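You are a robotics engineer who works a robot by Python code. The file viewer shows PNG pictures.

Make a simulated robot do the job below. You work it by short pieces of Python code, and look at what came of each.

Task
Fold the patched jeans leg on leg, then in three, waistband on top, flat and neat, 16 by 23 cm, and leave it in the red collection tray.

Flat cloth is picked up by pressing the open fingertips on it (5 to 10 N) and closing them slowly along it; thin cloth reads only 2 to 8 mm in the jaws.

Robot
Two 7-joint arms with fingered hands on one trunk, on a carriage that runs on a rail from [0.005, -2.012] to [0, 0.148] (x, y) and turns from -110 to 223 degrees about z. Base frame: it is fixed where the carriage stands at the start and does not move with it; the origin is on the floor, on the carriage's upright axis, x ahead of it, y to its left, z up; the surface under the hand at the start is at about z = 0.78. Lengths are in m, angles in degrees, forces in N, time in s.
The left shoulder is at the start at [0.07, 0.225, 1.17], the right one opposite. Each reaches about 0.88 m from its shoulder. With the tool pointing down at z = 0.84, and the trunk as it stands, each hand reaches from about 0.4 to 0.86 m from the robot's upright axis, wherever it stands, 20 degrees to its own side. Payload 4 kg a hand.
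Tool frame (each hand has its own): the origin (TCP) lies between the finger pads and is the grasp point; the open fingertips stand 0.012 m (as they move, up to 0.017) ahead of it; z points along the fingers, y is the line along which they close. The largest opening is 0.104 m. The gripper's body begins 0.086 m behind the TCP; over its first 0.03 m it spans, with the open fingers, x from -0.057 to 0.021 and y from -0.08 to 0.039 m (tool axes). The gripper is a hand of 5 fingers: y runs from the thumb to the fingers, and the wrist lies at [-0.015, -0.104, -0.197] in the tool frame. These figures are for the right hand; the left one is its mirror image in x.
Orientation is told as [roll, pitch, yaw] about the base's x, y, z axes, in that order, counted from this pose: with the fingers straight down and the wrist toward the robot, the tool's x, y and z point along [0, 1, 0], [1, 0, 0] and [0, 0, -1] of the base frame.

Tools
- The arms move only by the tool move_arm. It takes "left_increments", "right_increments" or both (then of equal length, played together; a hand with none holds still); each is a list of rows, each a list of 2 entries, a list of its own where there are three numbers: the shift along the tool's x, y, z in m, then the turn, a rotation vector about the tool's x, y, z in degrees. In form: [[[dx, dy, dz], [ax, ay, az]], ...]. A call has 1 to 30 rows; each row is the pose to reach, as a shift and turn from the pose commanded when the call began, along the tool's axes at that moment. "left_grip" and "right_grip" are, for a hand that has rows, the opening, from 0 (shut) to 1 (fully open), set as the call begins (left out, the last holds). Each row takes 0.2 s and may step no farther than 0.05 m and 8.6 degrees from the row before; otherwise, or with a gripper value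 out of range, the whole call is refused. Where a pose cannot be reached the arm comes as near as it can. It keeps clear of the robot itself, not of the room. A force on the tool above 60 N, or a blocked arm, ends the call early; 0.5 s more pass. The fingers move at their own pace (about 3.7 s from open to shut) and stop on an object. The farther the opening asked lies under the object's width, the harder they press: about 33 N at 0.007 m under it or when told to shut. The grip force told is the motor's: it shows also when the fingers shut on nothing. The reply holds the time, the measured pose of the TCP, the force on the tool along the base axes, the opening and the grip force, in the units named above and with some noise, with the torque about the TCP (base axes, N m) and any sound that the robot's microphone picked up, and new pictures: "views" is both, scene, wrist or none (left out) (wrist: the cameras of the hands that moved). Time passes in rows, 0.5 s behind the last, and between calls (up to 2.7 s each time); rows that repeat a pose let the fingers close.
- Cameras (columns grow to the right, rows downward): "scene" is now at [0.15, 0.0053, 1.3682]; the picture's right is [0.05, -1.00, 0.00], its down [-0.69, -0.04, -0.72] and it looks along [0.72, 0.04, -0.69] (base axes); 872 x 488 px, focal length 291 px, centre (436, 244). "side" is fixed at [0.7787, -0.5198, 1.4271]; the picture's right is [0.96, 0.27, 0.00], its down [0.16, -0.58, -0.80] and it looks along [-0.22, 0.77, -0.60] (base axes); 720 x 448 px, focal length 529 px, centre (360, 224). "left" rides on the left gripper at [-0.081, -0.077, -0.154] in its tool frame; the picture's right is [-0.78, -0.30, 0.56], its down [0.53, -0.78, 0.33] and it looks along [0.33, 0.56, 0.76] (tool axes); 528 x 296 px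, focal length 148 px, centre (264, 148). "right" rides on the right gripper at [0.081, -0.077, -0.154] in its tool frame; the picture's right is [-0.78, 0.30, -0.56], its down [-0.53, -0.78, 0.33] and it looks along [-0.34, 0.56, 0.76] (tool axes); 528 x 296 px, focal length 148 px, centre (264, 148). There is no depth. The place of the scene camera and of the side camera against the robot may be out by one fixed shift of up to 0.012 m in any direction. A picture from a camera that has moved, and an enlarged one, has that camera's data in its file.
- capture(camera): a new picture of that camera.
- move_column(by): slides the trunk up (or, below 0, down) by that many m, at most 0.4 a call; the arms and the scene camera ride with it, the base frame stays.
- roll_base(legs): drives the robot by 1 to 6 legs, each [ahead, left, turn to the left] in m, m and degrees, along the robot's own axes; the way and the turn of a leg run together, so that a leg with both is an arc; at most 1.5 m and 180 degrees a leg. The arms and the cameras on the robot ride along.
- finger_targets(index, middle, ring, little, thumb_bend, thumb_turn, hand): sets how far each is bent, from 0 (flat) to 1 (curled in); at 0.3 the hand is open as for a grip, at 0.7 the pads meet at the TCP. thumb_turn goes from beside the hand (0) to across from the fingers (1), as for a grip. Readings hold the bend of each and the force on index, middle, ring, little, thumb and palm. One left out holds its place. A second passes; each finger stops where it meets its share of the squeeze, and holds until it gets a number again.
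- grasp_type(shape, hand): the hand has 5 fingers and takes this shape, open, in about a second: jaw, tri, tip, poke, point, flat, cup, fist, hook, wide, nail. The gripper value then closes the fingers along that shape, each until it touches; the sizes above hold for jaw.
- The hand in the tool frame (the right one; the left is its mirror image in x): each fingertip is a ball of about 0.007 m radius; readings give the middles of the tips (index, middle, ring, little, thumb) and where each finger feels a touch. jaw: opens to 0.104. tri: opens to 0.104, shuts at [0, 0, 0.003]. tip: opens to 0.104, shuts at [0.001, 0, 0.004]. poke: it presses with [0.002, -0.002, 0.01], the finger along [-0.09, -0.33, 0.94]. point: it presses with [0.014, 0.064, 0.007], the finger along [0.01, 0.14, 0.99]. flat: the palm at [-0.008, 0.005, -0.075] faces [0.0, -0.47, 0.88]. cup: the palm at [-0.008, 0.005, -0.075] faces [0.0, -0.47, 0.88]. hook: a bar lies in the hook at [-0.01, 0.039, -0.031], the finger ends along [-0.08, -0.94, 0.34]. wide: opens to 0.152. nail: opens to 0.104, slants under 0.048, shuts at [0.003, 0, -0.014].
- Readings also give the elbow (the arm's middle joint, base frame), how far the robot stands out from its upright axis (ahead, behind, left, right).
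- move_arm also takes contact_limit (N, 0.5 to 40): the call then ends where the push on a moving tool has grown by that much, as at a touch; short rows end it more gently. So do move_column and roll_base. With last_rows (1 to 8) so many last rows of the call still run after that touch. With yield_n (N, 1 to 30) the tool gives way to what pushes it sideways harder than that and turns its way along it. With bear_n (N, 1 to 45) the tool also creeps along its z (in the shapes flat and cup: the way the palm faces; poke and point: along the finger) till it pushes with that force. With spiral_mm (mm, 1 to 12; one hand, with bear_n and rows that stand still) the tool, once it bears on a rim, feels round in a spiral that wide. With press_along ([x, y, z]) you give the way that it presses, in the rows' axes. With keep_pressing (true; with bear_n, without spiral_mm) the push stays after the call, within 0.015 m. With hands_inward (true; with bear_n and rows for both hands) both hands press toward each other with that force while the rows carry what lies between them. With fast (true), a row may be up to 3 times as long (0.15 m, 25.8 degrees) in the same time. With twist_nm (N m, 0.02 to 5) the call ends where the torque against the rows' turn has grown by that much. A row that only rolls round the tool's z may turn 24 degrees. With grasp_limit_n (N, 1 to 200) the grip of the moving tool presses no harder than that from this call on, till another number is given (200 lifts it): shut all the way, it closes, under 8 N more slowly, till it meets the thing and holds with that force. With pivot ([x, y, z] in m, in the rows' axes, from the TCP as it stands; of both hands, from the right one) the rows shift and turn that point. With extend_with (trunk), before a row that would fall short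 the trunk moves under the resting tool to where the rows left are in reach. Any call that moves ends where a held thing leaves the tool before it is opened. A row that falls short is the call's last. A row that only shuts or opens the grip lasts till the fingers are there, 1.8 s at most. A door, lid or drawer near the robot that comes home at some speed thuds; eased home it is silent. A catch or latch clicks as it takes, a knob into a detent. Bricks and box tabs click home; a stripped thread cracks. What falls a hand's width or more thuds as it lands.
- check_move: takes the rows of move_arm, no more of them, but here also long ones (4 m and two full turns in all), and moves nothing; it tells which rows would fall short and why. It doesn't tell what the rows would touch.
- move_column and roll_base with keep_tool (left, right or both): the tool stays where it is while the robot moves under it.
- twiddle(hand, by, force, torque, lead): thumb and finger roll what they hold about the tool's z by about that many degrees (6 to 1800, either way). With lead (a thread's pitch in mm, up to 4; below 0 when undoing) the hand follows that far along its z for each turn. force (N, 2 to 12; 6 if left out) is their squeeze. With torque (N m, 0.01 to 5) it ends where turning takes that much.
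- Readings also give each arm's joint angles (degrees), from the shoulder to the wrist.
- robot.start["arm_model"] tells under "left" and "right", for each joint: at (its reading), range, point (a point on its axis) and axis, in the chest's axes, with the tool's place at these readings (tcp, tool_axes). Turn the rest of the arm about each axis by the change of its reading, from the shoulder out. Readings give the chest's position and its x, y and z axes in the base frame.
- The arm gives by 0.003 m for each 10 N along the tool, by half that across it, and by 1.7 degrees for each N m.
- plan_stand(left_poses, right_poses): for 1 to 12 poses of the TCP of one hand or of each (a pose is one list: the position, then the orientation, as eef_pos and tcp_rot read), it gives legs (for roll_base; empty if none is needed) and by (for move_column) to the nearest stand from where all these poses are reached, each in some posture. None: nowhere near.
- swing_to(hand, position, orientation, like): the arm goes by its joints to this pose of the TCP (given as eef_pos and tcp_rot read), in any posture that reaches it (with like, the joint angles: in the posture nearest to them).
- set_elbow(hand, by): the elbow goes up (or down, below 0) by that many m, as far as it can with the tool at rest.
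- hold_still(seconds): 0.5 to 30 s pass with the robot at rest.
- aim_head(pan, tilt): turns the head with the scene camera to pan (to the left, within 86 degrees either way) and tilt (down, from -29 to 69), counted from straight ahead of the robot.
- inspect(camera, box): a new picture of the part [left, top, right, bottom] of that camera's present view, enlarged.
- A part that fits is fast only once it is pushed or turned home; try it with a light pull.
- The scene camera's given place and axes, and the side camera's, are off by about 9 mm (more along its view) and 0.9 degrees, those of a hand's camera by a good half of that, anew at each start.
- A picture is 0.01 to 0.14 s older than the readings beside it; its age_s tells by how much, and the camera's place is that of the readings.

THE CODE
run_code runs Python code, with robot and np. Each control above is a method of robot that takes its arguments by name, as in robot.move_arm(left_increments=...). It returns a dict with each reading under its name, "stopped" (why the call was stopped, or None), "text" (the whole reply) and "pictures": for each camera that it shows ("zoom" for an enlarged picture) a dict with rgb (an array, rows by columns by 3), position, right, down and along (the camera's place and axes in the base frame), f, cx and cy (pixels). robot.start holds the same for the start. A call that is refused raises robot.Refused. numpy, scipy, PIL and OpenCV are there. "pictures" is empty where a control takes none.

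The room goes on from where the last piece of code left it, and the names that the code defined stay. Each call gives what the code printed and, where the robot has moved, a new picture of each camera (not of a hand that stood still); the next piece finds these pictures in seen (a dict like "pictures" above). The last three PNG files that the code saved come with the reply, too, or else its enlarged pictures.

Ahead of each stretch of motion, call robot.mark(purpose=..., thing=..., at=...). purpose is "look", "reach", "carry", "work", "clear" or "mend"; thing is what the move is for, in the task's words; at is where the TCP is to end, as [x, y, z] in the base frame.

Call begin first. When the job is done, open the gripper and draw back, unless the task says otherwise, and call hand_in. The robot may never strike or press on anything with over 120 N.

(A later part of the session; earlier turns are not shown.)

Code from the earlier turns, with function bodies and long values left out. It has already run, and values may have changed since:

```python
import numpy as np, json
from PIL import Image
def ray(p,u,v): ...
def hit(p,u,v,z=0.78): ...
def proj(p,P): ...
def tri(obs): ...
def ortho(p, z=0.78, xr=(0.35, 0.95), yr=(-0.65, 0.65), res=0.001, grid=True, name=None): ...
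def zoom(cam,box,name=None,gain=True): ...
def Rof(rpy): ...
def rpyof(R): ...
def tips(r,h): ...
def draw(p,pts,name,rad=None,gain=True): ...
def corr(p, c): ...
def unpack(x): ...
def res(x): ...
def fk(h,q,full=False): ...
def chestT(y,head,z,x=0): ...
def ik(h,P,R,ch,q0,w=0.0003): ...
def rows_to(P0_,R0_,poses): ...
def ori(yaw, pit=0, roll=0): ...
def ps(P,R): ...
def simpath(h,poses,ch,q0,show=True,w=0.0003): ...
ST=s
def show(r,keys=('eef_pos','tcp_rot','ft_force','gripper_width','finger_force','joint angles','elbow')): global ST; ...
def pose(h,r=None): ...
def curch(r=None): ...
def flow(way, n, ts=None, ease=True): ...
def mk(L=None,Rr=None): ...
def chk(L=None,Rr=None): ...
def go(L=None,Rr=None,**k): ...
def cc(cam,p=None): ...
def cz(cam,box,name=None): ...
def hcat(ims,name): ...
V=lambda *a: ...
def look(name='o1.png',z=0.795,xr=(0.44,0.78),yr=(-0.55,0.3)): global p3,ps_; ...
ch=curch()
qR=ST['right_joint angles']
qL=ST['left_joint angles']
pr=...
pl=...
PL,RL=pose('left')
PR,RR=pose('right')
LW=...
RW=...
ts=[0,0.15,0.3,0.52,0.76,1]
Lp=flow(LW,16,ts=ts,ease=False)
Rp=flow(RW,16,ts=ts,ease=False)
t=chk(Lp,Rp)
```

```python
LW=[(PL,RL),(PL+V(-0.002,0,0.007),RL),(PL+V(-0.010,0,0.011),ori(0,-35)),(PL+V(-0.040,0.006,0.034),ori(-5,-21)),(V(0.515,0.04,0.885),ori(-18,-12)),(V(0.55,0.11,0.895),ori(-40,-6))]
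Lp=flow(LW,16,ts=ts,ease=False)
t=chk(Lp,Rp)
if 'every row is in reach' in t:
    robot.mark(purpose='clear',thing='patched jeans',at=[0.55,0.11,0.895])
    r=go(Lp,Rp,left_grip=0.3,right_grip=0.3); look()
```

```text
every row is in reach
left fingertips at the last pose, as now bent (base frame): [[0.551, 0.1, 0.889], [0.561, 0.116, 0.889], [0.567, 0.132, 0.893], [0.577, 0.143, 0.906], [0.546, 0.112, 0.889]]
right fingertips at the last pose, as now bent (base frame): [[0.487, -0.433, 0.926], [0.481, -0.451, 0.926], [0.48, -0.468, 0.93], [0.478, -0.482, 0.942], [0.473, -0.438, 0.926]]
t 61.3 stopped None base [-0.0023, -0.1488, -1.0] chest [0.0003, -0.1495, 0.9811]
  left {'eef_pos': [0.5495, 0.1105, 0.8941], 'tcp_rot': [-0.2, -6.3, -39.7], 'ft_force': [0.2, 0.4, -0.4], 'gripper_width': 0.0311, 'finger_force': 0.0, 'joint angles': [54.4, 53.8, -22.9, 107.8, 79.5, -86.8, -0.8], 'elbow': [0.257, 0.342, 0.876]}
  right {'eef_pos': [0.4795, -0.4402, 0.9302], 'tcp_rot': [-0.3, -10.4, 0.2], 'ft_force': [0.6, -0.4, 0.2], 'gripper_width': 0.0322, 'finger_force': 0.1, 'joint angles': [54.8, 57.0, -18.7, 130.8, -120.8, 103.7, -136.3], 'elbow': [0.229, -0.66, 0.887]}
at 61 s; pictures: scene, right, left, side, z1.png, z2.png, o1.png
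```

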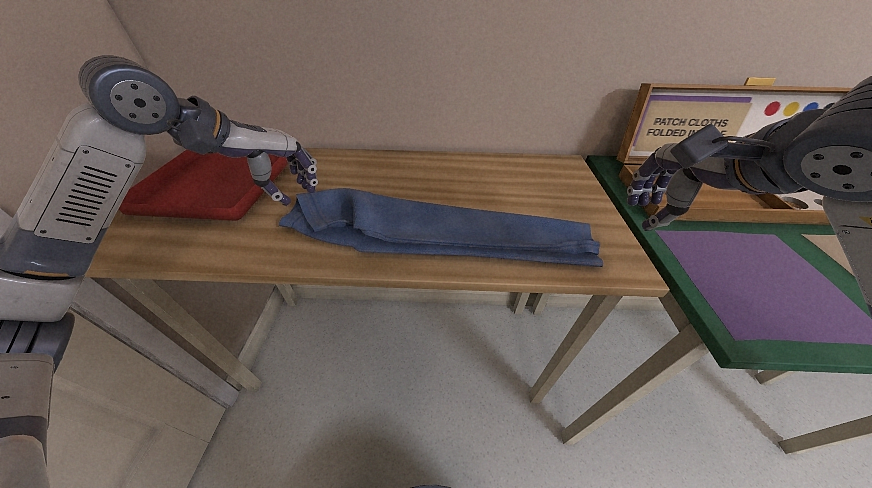

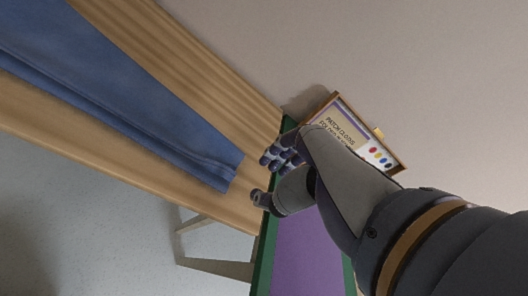

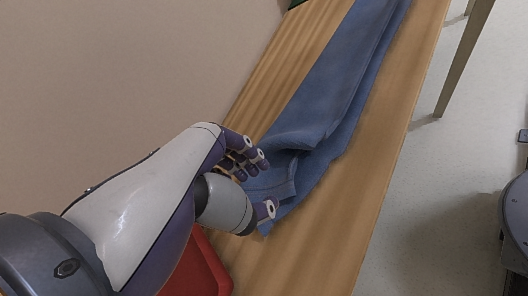

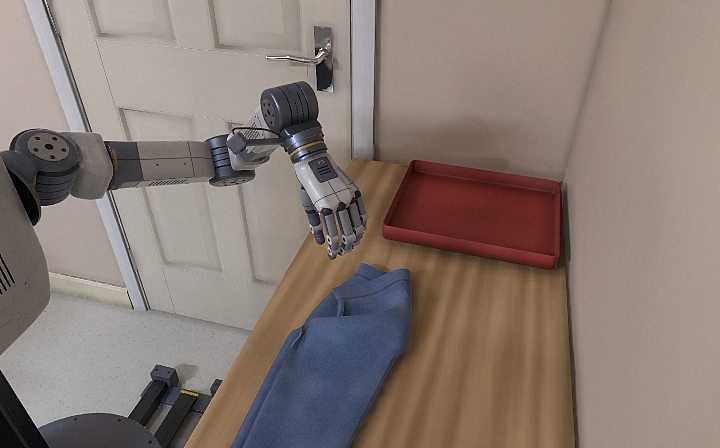

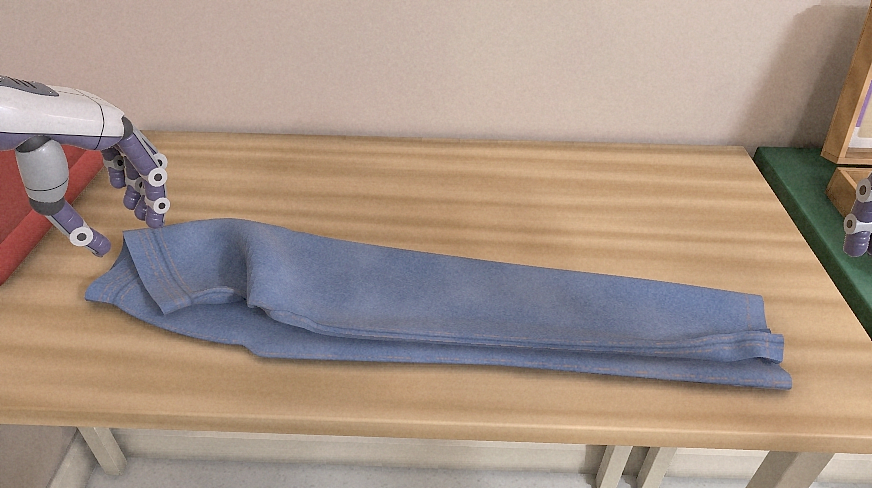

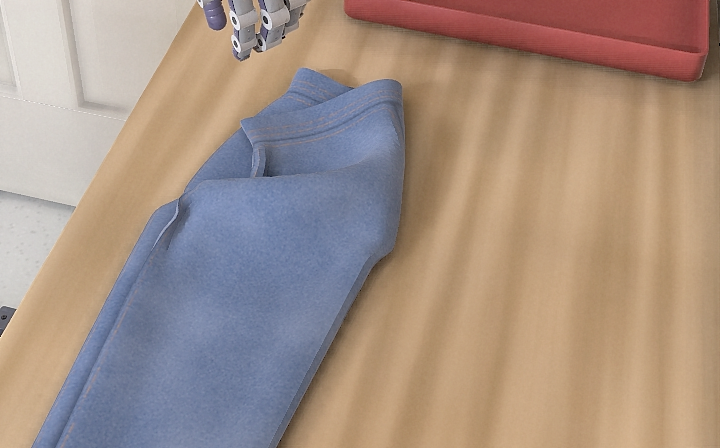

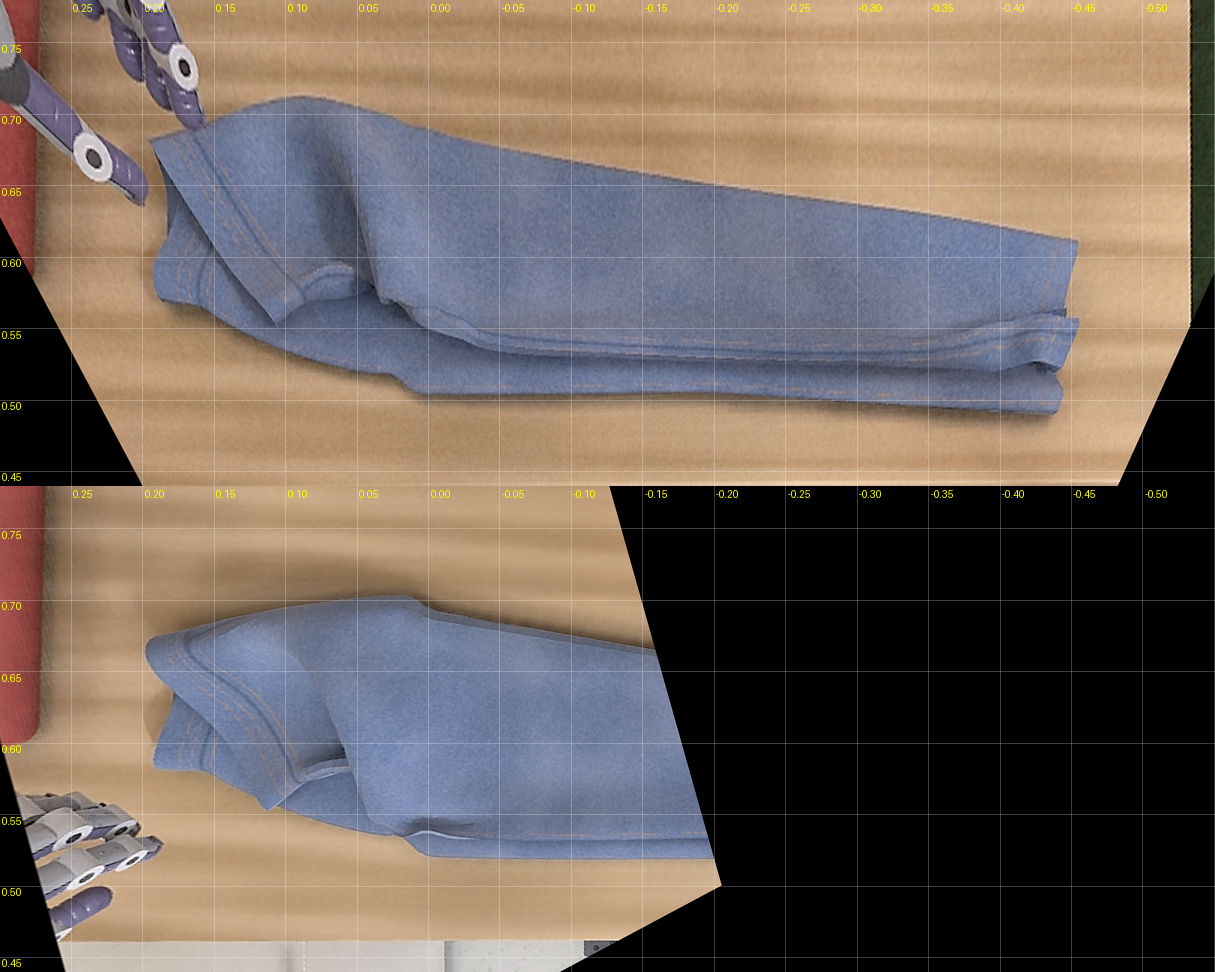

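```python
pl_=cz('left',[230,110,370,250],'z1.png')
sz=cz('side',[290,250,430,350],'z2.png')
sc_=cz('scene',[270,180,390,260],'z3.png')
```

```text
at 61 s; pictures: z1.png, z2.png, z3.png
```

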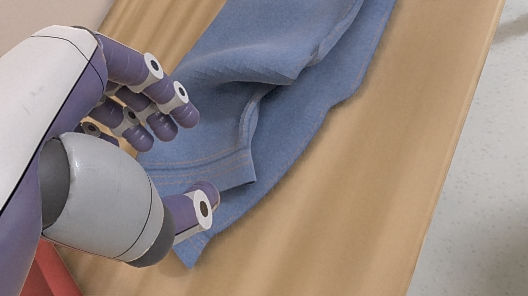

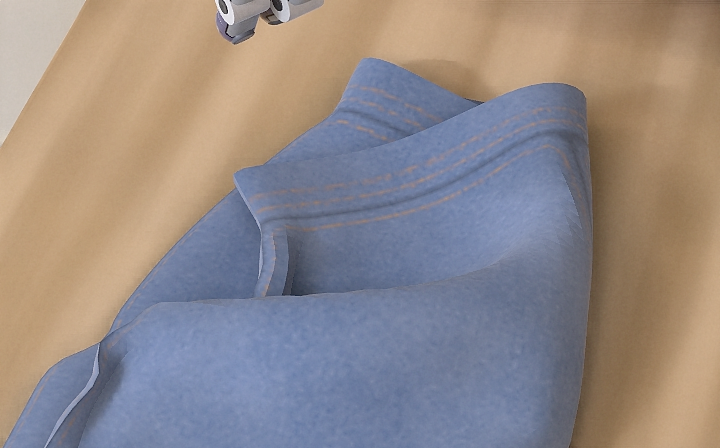

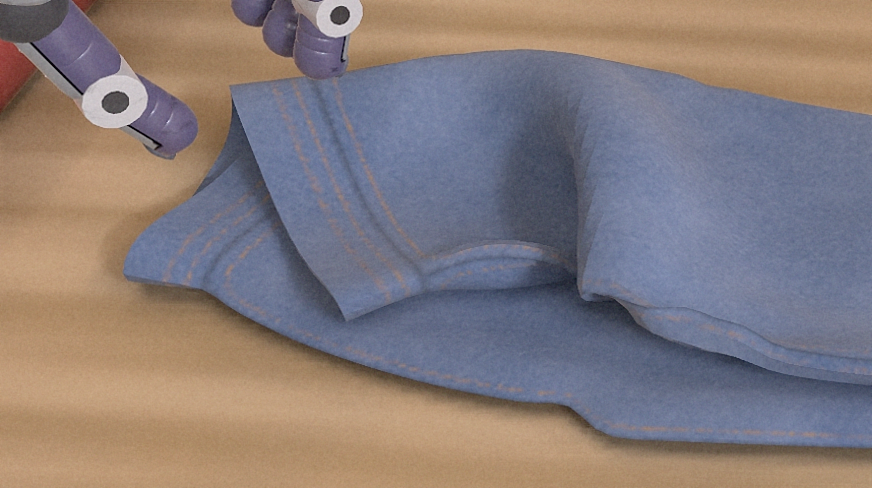

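```python
for n,o in {'corner':[(pl_,256,181),(sz,235,175),(sc_,346,320)],'bandbase':[(pl_,249,146),(sz,262,222),(sc_,423,272)],'lowcorner':[(pl_,190,268),(sz,366,59),(sc_,125,272)],'pleat':[(pl_,296,83),(sz,150,306),(sc_,583,296)],'oldpinch':[(pl_,247,108),(sz,276,262),(sc_,500,243)]}.items():
    X,e=tri(o); print(n,X.round(4),np.round(e,4))
for z in (0.79,0.795,0.80): print(z,hit(sz,340,156,z).round(3),hit(sc_,290,232,z).round(3),hit(sz,430,128,z).round(3))
```

```text
corner [0.5545 0.1095 0.7957] [0.0002 0.0018 0.0019]
bandbase [0.5726 0.087  0.7994] [0.0012 0.0005 0.0009]
lowcorner [0.5817 0.1979 0.7875] [0.0013 0.0013 0.0016]
pleat [0.5513 0.0262 0.8106] [0.0009 0.0002 0.0009]
oldpinch [0.5847 0.061  0.8062] [0.0028 0.0022 0.0023]
0.79 [0.588 0.139 0.79 ] [0.603 0.146 0.79 ] [0.618 0.164 0.79 ]
0.795 [0.59  0.134 0.795] [0.597 0.142 0.795] [0.619 0.159 0.795]
0.8 [0.591 0.129 0.8  ] [0.592 0.138 0.8  ] [0.621 0.153 0.8  ]
at 61 s; pictures: none, as the robot has not moved
```

```python
Lp=flow([pose('left'),(V(0.5776,0.114,0.83),ori(-53,-1)),(V(0.5776,0.114,0.7985),ori(-53,-1))],8)
t=chk(Lp,None)
if 'every row is in reach' in t:
    robot.mark(purpose='mend',thing='patched jeans, waist corner',at=[0.5776,0.114,0.7985])
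    r=go(Lp,None)
    print(tips(r,'left').round(4),r['left_moment'])
    pl_=cz('left',[200,120,360,250],'z1.png'); sz=cz('side',[290,240,430,340],'z2.png'); sc_=cz('scene',[270,180,390,260],'z3.png')
```

```text
every row is in reach
left fingertips at the last pose, as now bent (base frame): [[0.586, 0.092, 0.794], [0.6, 0.103, 0.794], [0.612, 0.112, 0.797], [0.626, 0.12, 0.811], [0.563, 0.133, 0.795]]
t 63.3 stopped None base [-0.0023, -0.1488, -1.0] chest [0.0002, -0.1492, 0.9811]
  left {'eef_pos': [0.577, 0.114, 0.7979], 'tcp_rot': [-0.5, -0.9, -53.0], 'ft_force': [0.2, 0.3, 1.0], 'gripper_width': 0.0311, 'finger_force': 0.0, 'joint angles': [49.7, 49.2, -28.2, 95.9, 80.7, -84.3, -22.4], 'elbow': [0.264, 0.323, 0.846]}
  right {'eef_pos': [0.4795, -0.4399, 0.9302], 'tcp_rot': [-0.3, -10.4, 0.2], 'ft_force': [0.2, -0.1, 0.3], 'gripper_width': 0.0322, 'finger_force': 0.1, 'joint angles': [54.7, 57.0, -18.7, 130.8, -120.9, 103.6, -136.3], 'elbow': [0.228, -0.66, 0.887]}
[[0.5849 0.0922 0.7946]
 [0.5995 0.1029 0.7956]
 [0.6117 0.1122 0.7972]
 [0.627  0.1203 0.8113]
 [0.5639 0.1328 0.7942]] [-0.07, 0.02, -0.03]
at 63 s; pictures: scene, left, side, z1.png, z2.png, z3.png
```

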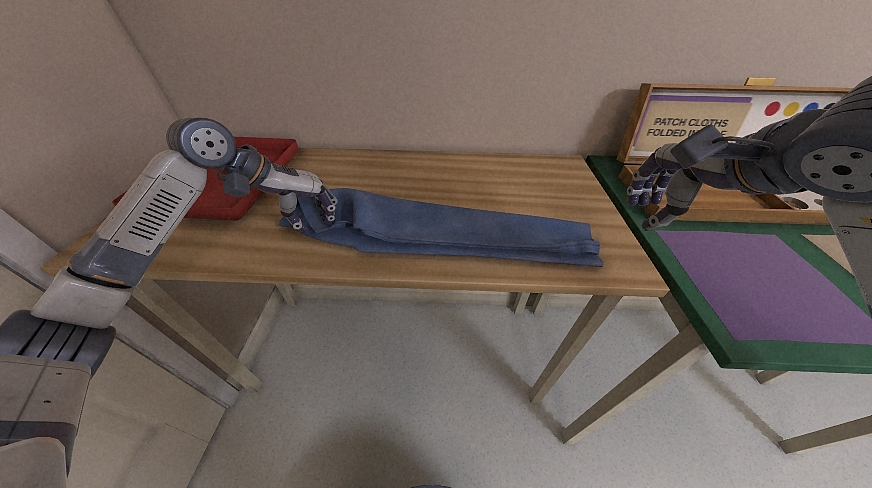

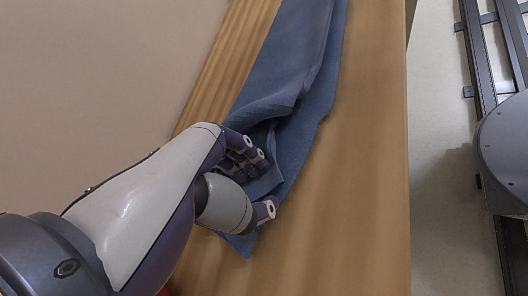

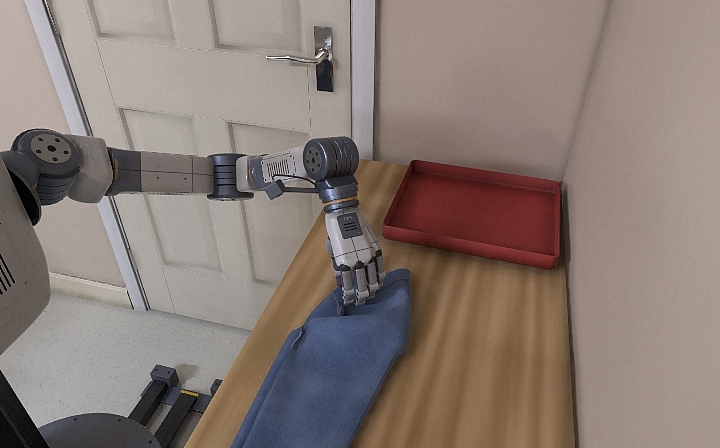

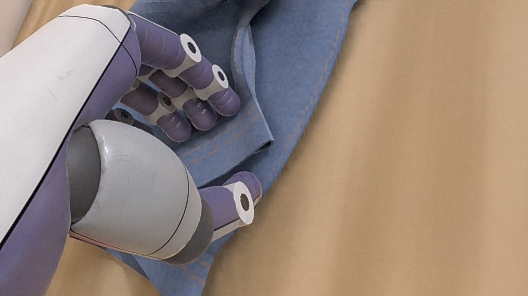

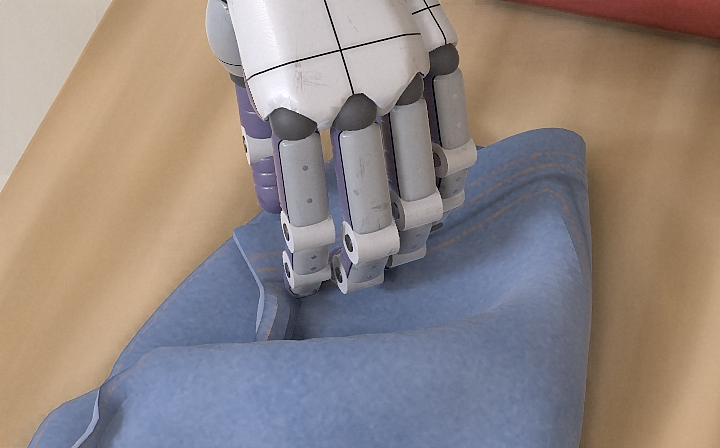

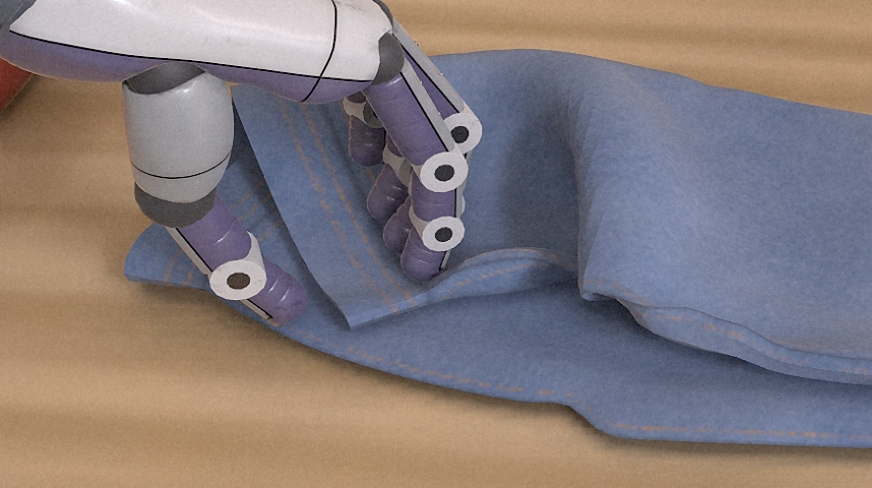

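```python
PL,RL=pose('left'); n=V(0.6,-0.8,0)
Lp=[(PL+n*0.002*min(i+1,5)+V(0,0,-0.001),ori(-53,-1.5)) for i in range(7)]
robot.mark(purpose='mend',thing='patched jeans, waist corner',at=list(Lp[-1][0]))
r=go(Lp,None,left_grip=0)
print(tips(r,'left').round(4),r['left_moment'],r['left_fingertips'])
pl_=cz('left',[200,120,360,250],'z1.png'); sc_=cz('scene',[270,180,390,260],'z3.png')
```

```text
t 65.1 stopped None base [-0.0023, -0.1488, -1.0] chest [-0.0001, -0.1496, 0.9811]
  left {'eef_pos': [0.583, 0.106, 0.7985], 'tcp_rot': [0.4, -1.5, -53.0], 'ft_force': [0.3, -0.4, 3.3], 'gripper_width': 0.0, 'finger_force': 29.5, 'joint angles': [50.1, 48.2, -28.7, 95.9, 79.5, -83.5, -22.2], 'elbow': [0.269, 0.318, 0.845]}
  right {'eef_pos': [0.4793, -0.4402, 0.9302], 'tcp_rot': [-0.3, -10.4, 0.2], 'ft_force': [0.3, -0.2, 0.2], 'gripper_width': 0.0322, 'finger_force': 0.0, 'joint angles': [54.7, 57.0, -18.7, 130.8, -120.9, 103.6, -136.3], 'elbow': [0.228, -0.66, 0.887]}
[[0.5811 0.0998 0.7933]
 [0.5952 0.1084 0.7932]
 [0.6033 0.1222 0.799 ]
 [0.618  0.1319 0.8108]
 [0.5773 0.1156 0.7935]] [-0.04, 0.06, -0.05] [[-0.0053, 0.0037, 0.0053], [0.0111, 0.0053, 0.0055], [0.026, -0.0007, -0.0003], [0.0436, 0.0007, -0.012], [0.0012, -0.0112, 0.0047]]
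at 65 s; pictures: scene, left, side, z1.png, z3.png
```

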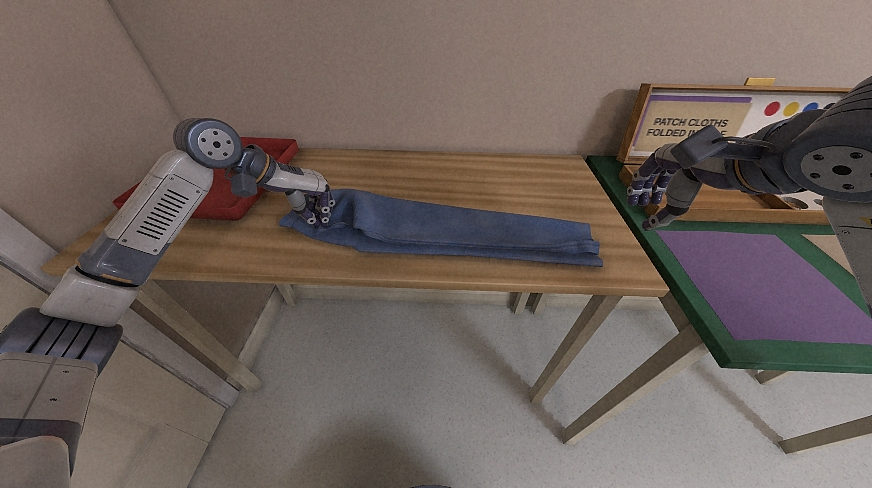

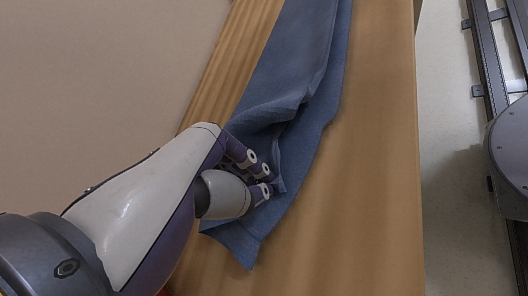

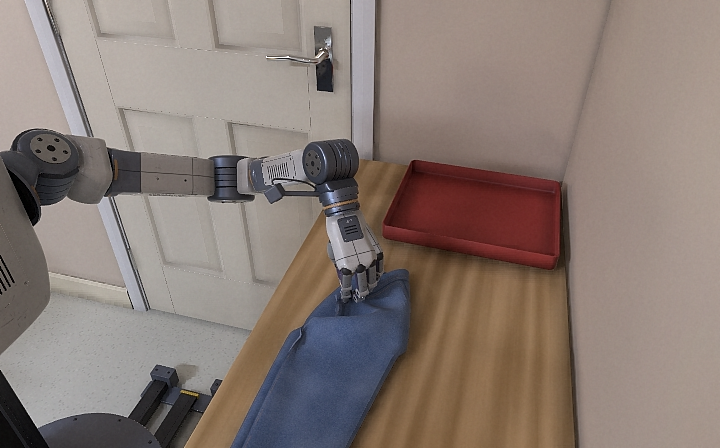

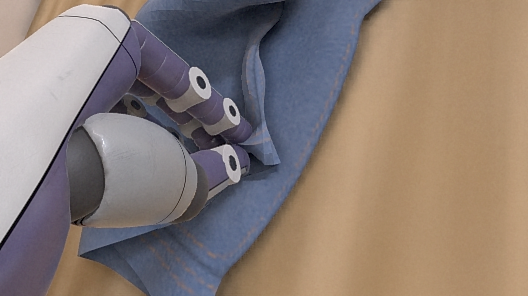

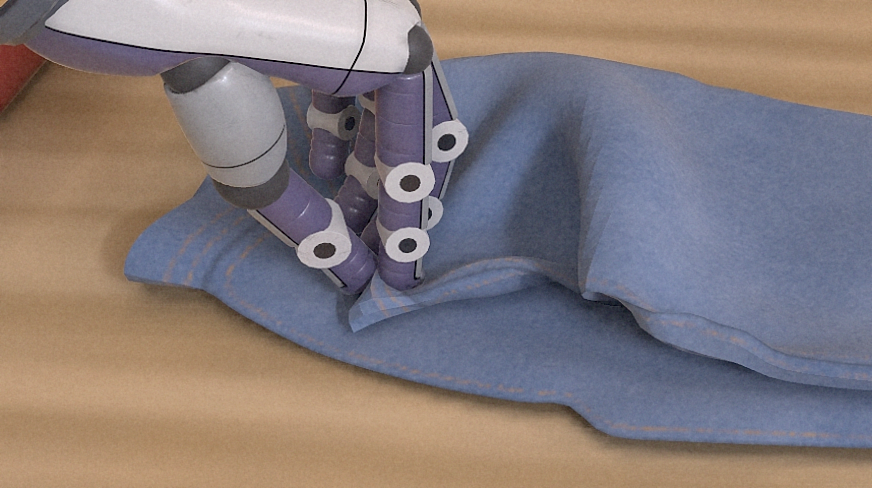

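```python
LW=[pose('left'),(V(0.585,0.114,0.815),ori(-58,-4)),(V(0.595,0.145,0.824),ori(-74,-8)),(V(0.604,0.170,0.812),ori(-88,-10))]
Lp=flow(LW,11,ts=[0,.25,.62,1])
t=chk(Lp,None)
if 'every row is in reach' in t:
    robot.mark(purpose='mend',thing='patched jeans, waist corner',at=[0.604,0.17,0.812])
    r=go(Lp,None); print(r['left_fingertips']); look()
```

```text
every row is in reach
left fingertips at the last pose, as now bent (base frame): [[0.598, 0.165, 0.806], [0.616, 0.165, 0.807], [0.631, 0.171, 0.81], [0.647, 0.173, 0.822], [0.606, 0.177, 0.806]]
t 68.1 stopped None base [-0.0023, -0.1488, -1.0] chest [0.0004, -0.1494, 0.9811]
  left {'eef_pos': [0.6039, 0.1702, 0.8105], 'tcp_rot': [-0.2, -9.9, -88.0], 'ft_force': [0.2, -1.2, 0.0], 'gripper_width': 0.0, 'finger_force': 33.7, 'joint angles': [62.0, 41.9, -27.6, 61.1, 97.1, -104.4, -71.8], 'elbow': [0.315, 0.291, 0.875]}
  right {'eef_pos': [0.4797, -0.44, 0.9301], 'tcp_rot': [-0.4, -10.4, 0.2], 'ft_force': [0.2, -0.1, 0.3], 'gripper_width': 0.0322, 'finger_force': 0.2, 'joint angles': [54.7, 57.0, -18.7, 130.8, -120.9, 103.6, -136.3], 'elbow': [0.229, -0.66, 0.887]}
[[-0.0067, 0.0053, 0.005], [0.0122, 0.0058, 0.0043], [0.026, -0.0007, -0.0003], [0.0436, 0.0007, -0.012], [0.0017, -0.007, 0.0029]]
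at 68 s; pictures: scene, left, side, z1.png, z2.png, o1.png
```

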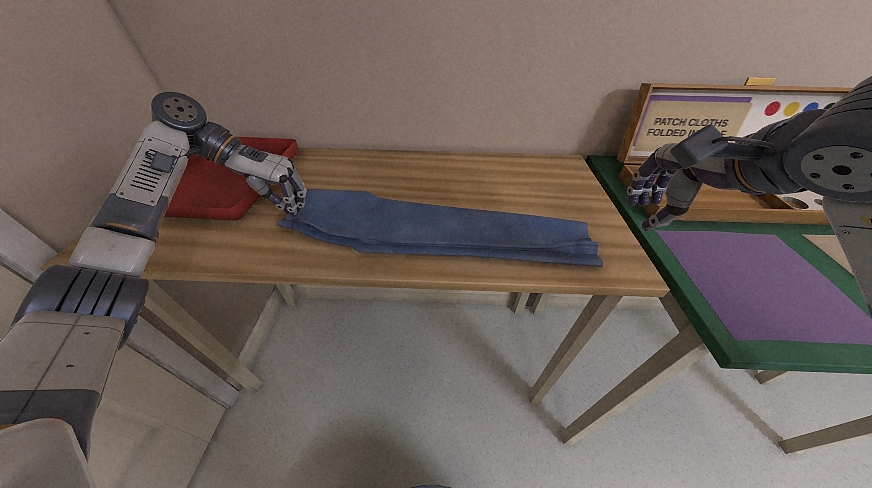

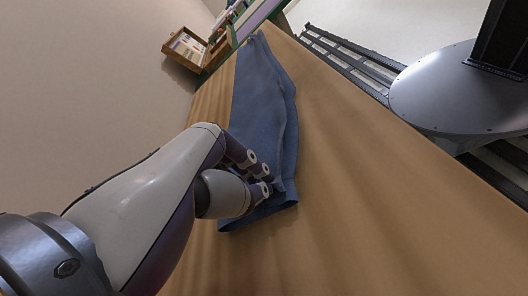

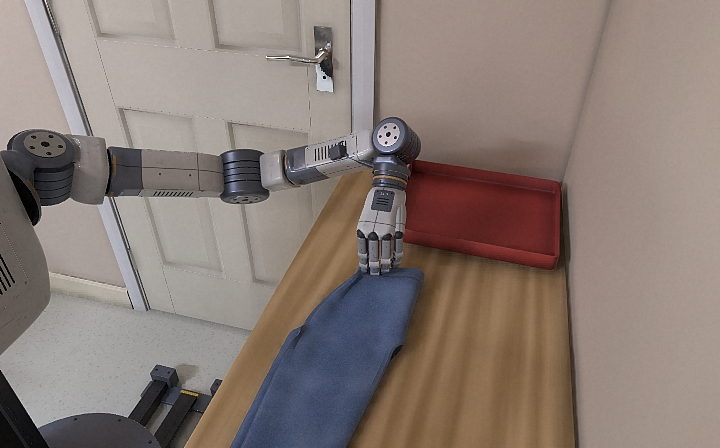

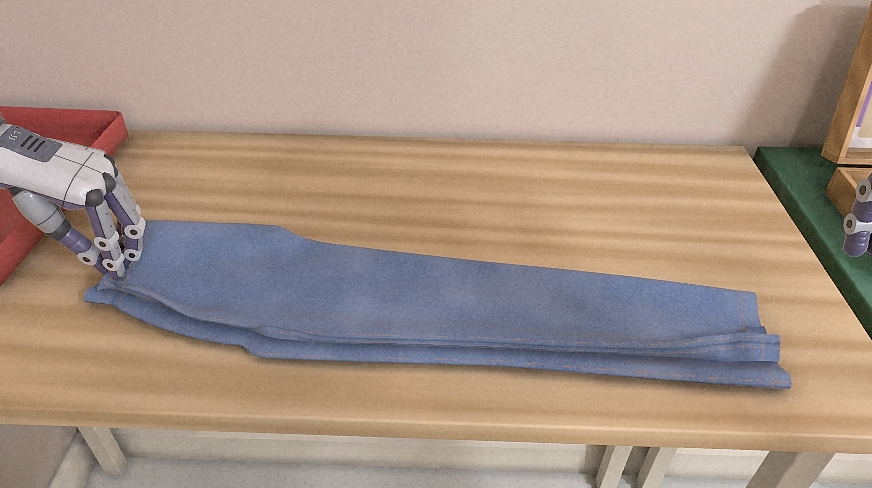

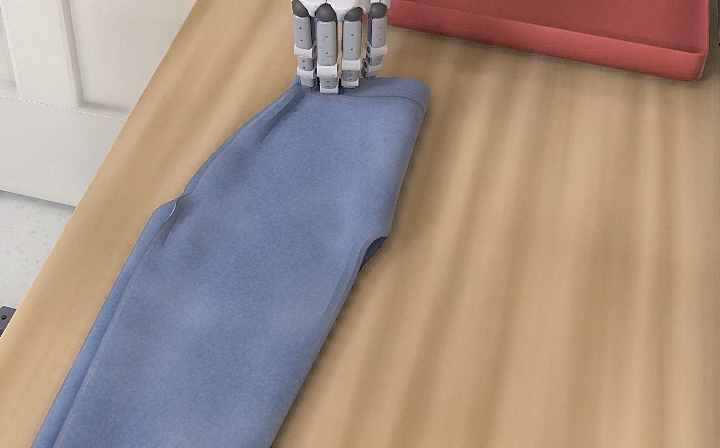

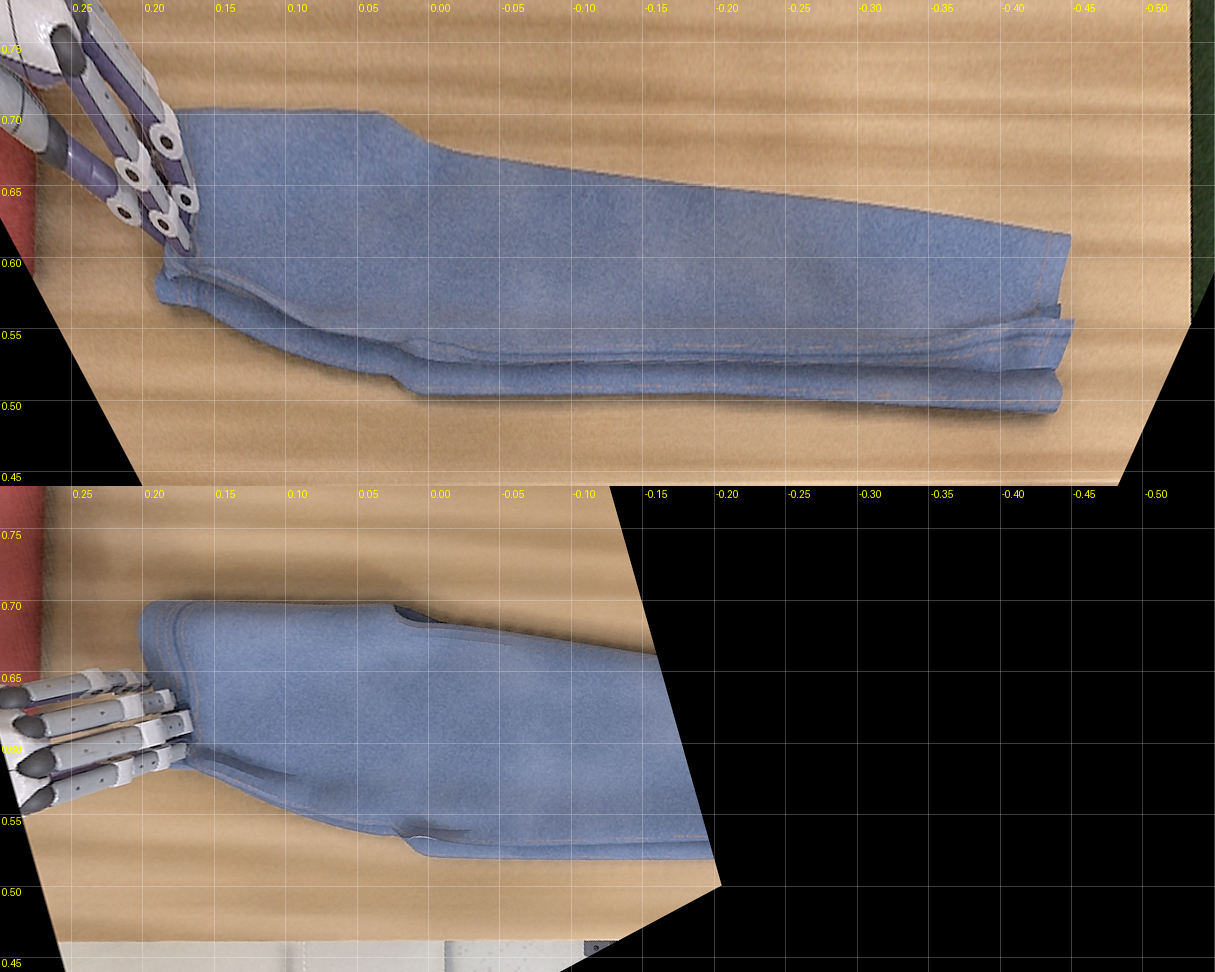

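```python
qL=ST['left_joint angles']
for head,zc in((-28,1.10),(-40,1.10)):
    ch=chestT(-0.149,head,zc); print(head,zc)
    pl=[(V(0.68,-0.16,0.95),ori(-88+head,-10)),(V(0.57,-0.44,0.85),ori(-94,0)),(V(0.57,-0.44,0.793),ori(-94,2)),(V(0.57,-0.39,0.90),ori(-92,-5)),(V(0.58,-0.25,0.97),ori(-90,-15)),(V(0.59,-0.12,0.90),ori(-90,-30)),(V(0.59,-0.05,0.82),ori(-90,-38)),
    (V(0.64,0.18,0.793),ori(-90,-3)),(V(0.635,0.10,0.93),ori(-90,0)),(V(0.63,-0.02,0.98),ori(-90,10)),(V(0.62,-0.14,0.93),ori(-90,20)),(V(0.61,-0.21,0.84),ori(-90,30)),(V(0.60,-0.03,0.795),ori(-90,-8))]
    b=simpath('left',pl,ch,qL)
```

```text
-28 1.1
l [ 0.68 -0.16  0.95] [  65.   40.  -28.   61.   97. -105.  -70.] 0.0 0.0 elbow [0.49 0.08 1.  ] wr [ 0.75 -0.04  1.13]
l [ 0.57 -0.44  0.85] [ 59.  13. -43.  73.  62. -79. -26.] 0.0 0.0 elbow [ 0.46 -0.07  0.94] wr [ 0.59 -0.34  1.05]
l [ 0.57  -0.44   0.793] [ 55.  12. -45.  69.  60. -75. -30.] 0.0 0.0 elbow [ 0.44 -0.07  0.92] wr [ 0.59 -0.34  0.99]
l [ 0.57 -0.39  0.9 ] [ 56.  21. -37.  86.  67. -82. -22.] 0.0 0.0 elbow [ 0.46 -0.02  0.93] wr [ 0.59 -0.27  1.09]
l [ 0.58 -0.25  0.97] [ 47.  38. -18. 103.  82. -85. -24.] 0.0 0.0 elbow [0.45 0.1  0.93] wr [ 0.6  -0.1   1.13]
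l [ 0.59 -0.12  0.9 ] [ 16.  38.  15. 102.  95. -86. -50.] 0.0 0.0 elbow [0.35 0.16 0.85] wr [0.61 0.07 1.02]
l [ 0.59 -0.05  0.82] [  5.  33.  27.  90. 102. -91. -71.] 0.0 0.0 elbow [0.3  0.17 0.82] wr [0.61 0.15 0.91]
l [0.64  0.18  0.793] [   7.   59.   22.   67.   91. -101.  -85.] 0.0 0.0 elbow [0.34 0.26 0.94] wr [0.66 0.29 0.98]
l [0.635 0.1   0.93 ] [  21.   65.   14.   84.   96. -106.  -60.] 0.0 0.0 elbow [0.37 0.26 0.98] wr [0.65 0.2  1.13]
l [ 0.63 -0.02  0.98] [  49.   55.  -10.   92.   85. -113.  -40.] 0.0 0.0 elbow [0.44 0.18 0.99] wr [0.65 0.05 1.19]
l [ 0.62 -0.14  0.93] [  56.   40.  -26.   92.   70. -113.  -30.] 0.0 0.0 elbow [0.47 0.09 0.97] wr [ 0.64 -0.11  1.15]
l [ 0.61 -0.21  0.84] [  55.   29.  -39.   84.   57. -108.  -28.] 0.0 0.0 elbow [0.47 0.03 0.94] wr [ 0.63 -0.22  1.06]
l [ 0.6   -0.03   0.795] [  12.   36.   20.   96.   76. -100.  -60.] 0.0 0.0 elbow [0.33 0.16 0.84] wr [0.62 0.1  0.98]
-40 1.1
l [ 0.68 -0.16  0.95] [  57.   55.  -22.   64.  104. -112.  -77.] 0.0 0.0 elbow [0.51 0.07 1.  ] wr [ 0.78 -0.06  1.13]
l [ 0.57 -0.44  0.85] [ 52.  31. -38.  87.  66. -79. -19.] 0.0 0.0 elbow [ 0.49 -0.06  0.93] wr [ 0.59 -0.34  1.05]
l [ 0.57  -0.44   0.793] [ 49.  30. -41.  83.  63. -74. -22.] 0.0 0.0 elbow [ 0.48 -0.05  0.91] wr [ 0.59 -0.34  0.99]
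l [ 0.57 -0.39  0.9 ] [ 49.  39. -32.  98.  71. -79. -15.] 0.0 0.0 elbow [ 0.5  -0.    0.94] wr [ 0.59 -0.27  1.09]
l [ 0.58 -0.25  0.97] [ 29.  54.   0. 111.  89. -82. -21.] 0.0 0.0 elbow [0.46 0.12 0.93] wr [ 0.6  -0.1   1.13]
l [ 0.59 -0.12  0.9 ] [ -0.  38.  40. 107.  98. -91. -50.] 0.0 0.0 elbow [0.35 0.14 0.84] wr [0.61 0.07 1.02]
l [ 0.59 -0.05  0.82] [ -7.  30.  50.  94. 103. -97. -70.] 0.0 0.0 elbow [0.3  0.13 0.81] wr [0.61 0.15 0.91]
l [0.64  0.18  0.793] [ -20.   55.   55.   69.   89. -105.  -88.] 0.0 0.0 elbow [0.35 0.23 0.93] wr [0.66 0.29 0.98]
l [0.635 0.1   0.93 ] [ -17.   63.   57.   87.   96. -110.  -62.] 0.0 0.0 elbow [0.38 0.24 0.97] wr [0.65 0.2  1.13]
l [ 0.63 -0.02  0.98] [-22.  83.  44.  98. 105. -94. -42.] 0.0 0.0 elbow [0.42 0.24 1.07] wr [0.65 0.05 1.19]
l [ 0.62 -0.14  0.93] [-43. 107.  42. 102. 110. -70. -29.] 0.0 0.0 elbow [0.47 0.17 1.17] wr [ 0.64 -0.11  1.15]
l [ 0.61 -0.21  0.84] [-61. 127.  42.  96. 108. -59. -19.] 0.0 0.0 elbow [0.52 0.06 1.19] wr [ 0.63 -0.22  1.06]
l [ 0.6   -0.03   0.795] [-56.  71.  46. 101. 119. -57. -69.] 0.0 0.0 elbow [0.35 0.28 1.03] wr [0.62 0.1  0.98]
at 68 s; pictures: none, as the robot has not moved
```

```python
PL,RL=pose('left')
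LW=[(PL,RL),(PL+V(0,0.001,0.001),RL),(PL+V(0,0.004,0.006),RL),(PL+V(0,0.008,0.03),ori(-86,-6))]
Lp=flow(LW,6,ts=[0,.33,.6,1],ease=False)
robot.mark(purpose='clear',thing='patched jeans',at=list(Lp[-1][0]))
r=go(Lp,None,left_grip=0.40)
robot.mark(purpose='reach',thing='patched jeans, hems',at=[0.57,-0.44,0.86])
r=robot.move_column(by=0.12); show(r)
r=robot.roll_base(legs=[[0,0,-27.0]]); show(r)
r=robot.aim_head(pan=28,tilt=48); show(r)
```

```text
t 70.3 stopped None base [-0.0023, -0.1488, -1.0] chest [0.0002, -0.1494, 0.9811]
  left {'eef_pos': [0.6036, 0.1779, 0.8408], 'tcp_rot': [0.0, -6.0, -86.0], 'ft_force': [0.5, 0.4, -0.1], 'gripper_width': 0.0426, 'finger_force': 0.2, 'joint angles': [65.8, 42.5, -28.6, 62.6, 94.8, -106.2, -67.4], 'elbow': [0.319, 0.294, 0.892]}
  right {'eef_pos': [0.4795, -0.44, 0.9302], 'tcp_rot': [-0.3, -10.4, 0.2], 'ft_force': [0.3, 0.1, 0.3], 'gripper_width': 0.0322, 'finger_force': 0.0, 'joint angles': [54.7, 57.0, -18.7, 130.8, -120.9, 103.6, -136.3], 'elbow': [0.228, -0.66, 0.887]}
t 72.4 stopped None base [-0.0023, -0.1488, -1.0] chest [0.0006, -0.1493, 1.0999]
  left {'eef_pos': [0.604, 0.1786, 0.9594], 'tcp_rot': [-0.1, -6.0, -86.0], 'ft_force': [0.4, 0.1, -0.1], 'gripper_width': 0.0426, 'finger_force': 0.0, 'joint angles': [66.0, 42.8, -29.2, 62.5, 95.3, -105.9, -67.6], 'elbow': [0.318, 0.295, 1.012]}
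  right {'eef_pos': [0.4797, -0.4398, 1.0493], 'tcp_rot': [-0.4, -10.4, 0.2], 'ft_force': [0.5, -0.2, -0.1], 'gripper_width': 0.0322, 'finger_force': 0.1, 'joint angles': [55.0, 57.2, -19.0, 130.8, -120.8, 103.6, -136.2], 'elbow': [0.229, -0.66, 1.007]}
t 74.3 stopped None base [0.0035, -0.1518, -28.0] chest [0.0005, -0.1489, 1.0999]
  left {'eef_pos': [0.687, -0.1311, 0.96], 'tcp_rot': [-0.1, -6.1, -113.0], 'ft_force': [0.4, 0.2, -0.1], 'gripper_width': 0.0426, 'finger_force': 0.0, 'joint angles': [66.1, 42.8, -29.3, 62.5, 95.3, -106.0, -67.5], 'elbow': [0.486, 0.101, 1.012]}
  right {'eef_pos': [0.2954, -0.6253, 1.0501], 'tcp_rot': [-0.4, -10.4, -26.8], 'ft_force': [-0.1, 0.0, 0.0], 'gripper_width': 0.0322, 'finger_force': 0.0, 'joint angles': [55.1, 57.1, -19.0, 130.8, -120.7, 103.7, -136.2], 'elbow': [-0.028, -0.708, 1.007]}
t 75.6 stopped None base [0.0035, -0.1518, -28.1] chest [0.0003, -0.1493, 1.0999]
  left {'eef_pos': [0.6868, -0.1319, 0.9602], 'tcp_rot': [0.0, -6.0, -113.1], 'ft_force': [0.4, 0.1, -0.2], 'gripper_width': 0.0426, 'finger_force': 0.1, 'joint angles': [66.1, 42.8, -29.2, 62.5, 95.3, -106.0, -67.5], 'elbow': [0.486, 0.101, 1.012]}
  right {'eef_pos': [0.295, -0.6259, 1.05], 'tcp_rot': [-0.4, -10.4, -26.9], 'ft_force': [0.0, -0.4, 0.0], 'gripper_width': 0.0322, 'finger_force': 0.0, 'joint angles': [55.2, 57.1, -19.0, 130.8, -120.7, 103.7, -136.2], 'elbow': [-0.028, -0.708, 1.007]}
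at 76 s; pictures: scene, right, left, side
```

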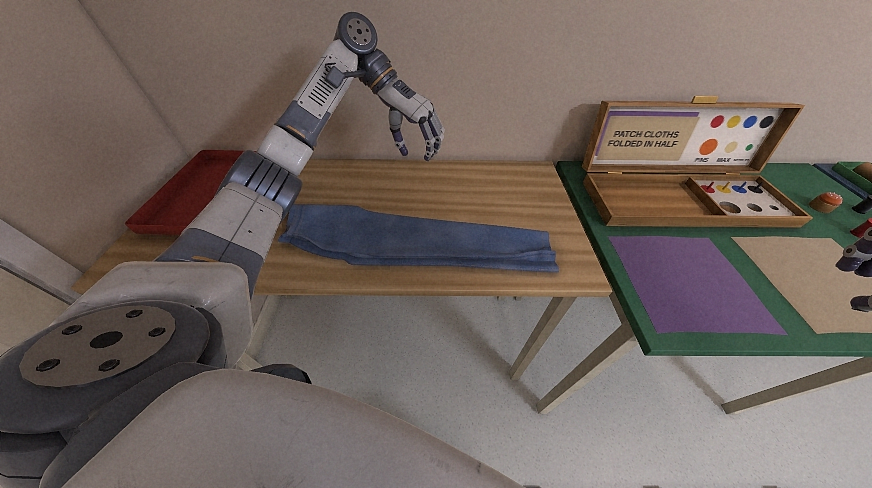

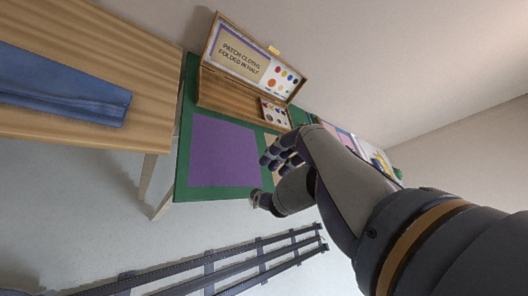

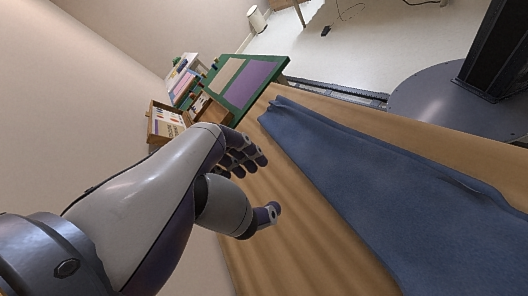

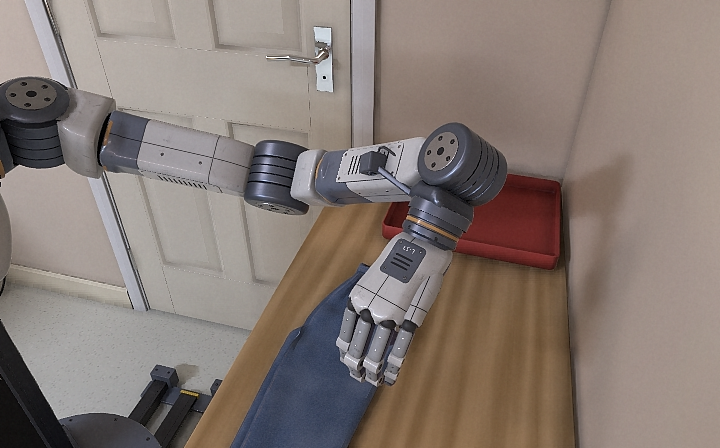

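```python
ps_=cz('scene',[260,130,640,310]); ortho(ps_,z=0.79,xr=(0.42,0.78),yr=(-0.58,0.3),res=0.0007,name='o1.png')
sc_=cz('scene',[500,215,590,285],'z1.png'); pl_=cz('left',[240,80,330,140]); pr_=cz('right',[70,70,160,140])
g=lambda p:Image.fromarray(np.clip((p['rgb']/255.)**0.7*255*1.2,0,255).astype(np.uint8))
hcat([g(pl_),g(pr_)],'z2.png')
```

```text
at 76 s; pictures: o1.png, z1.png, z2.png
```

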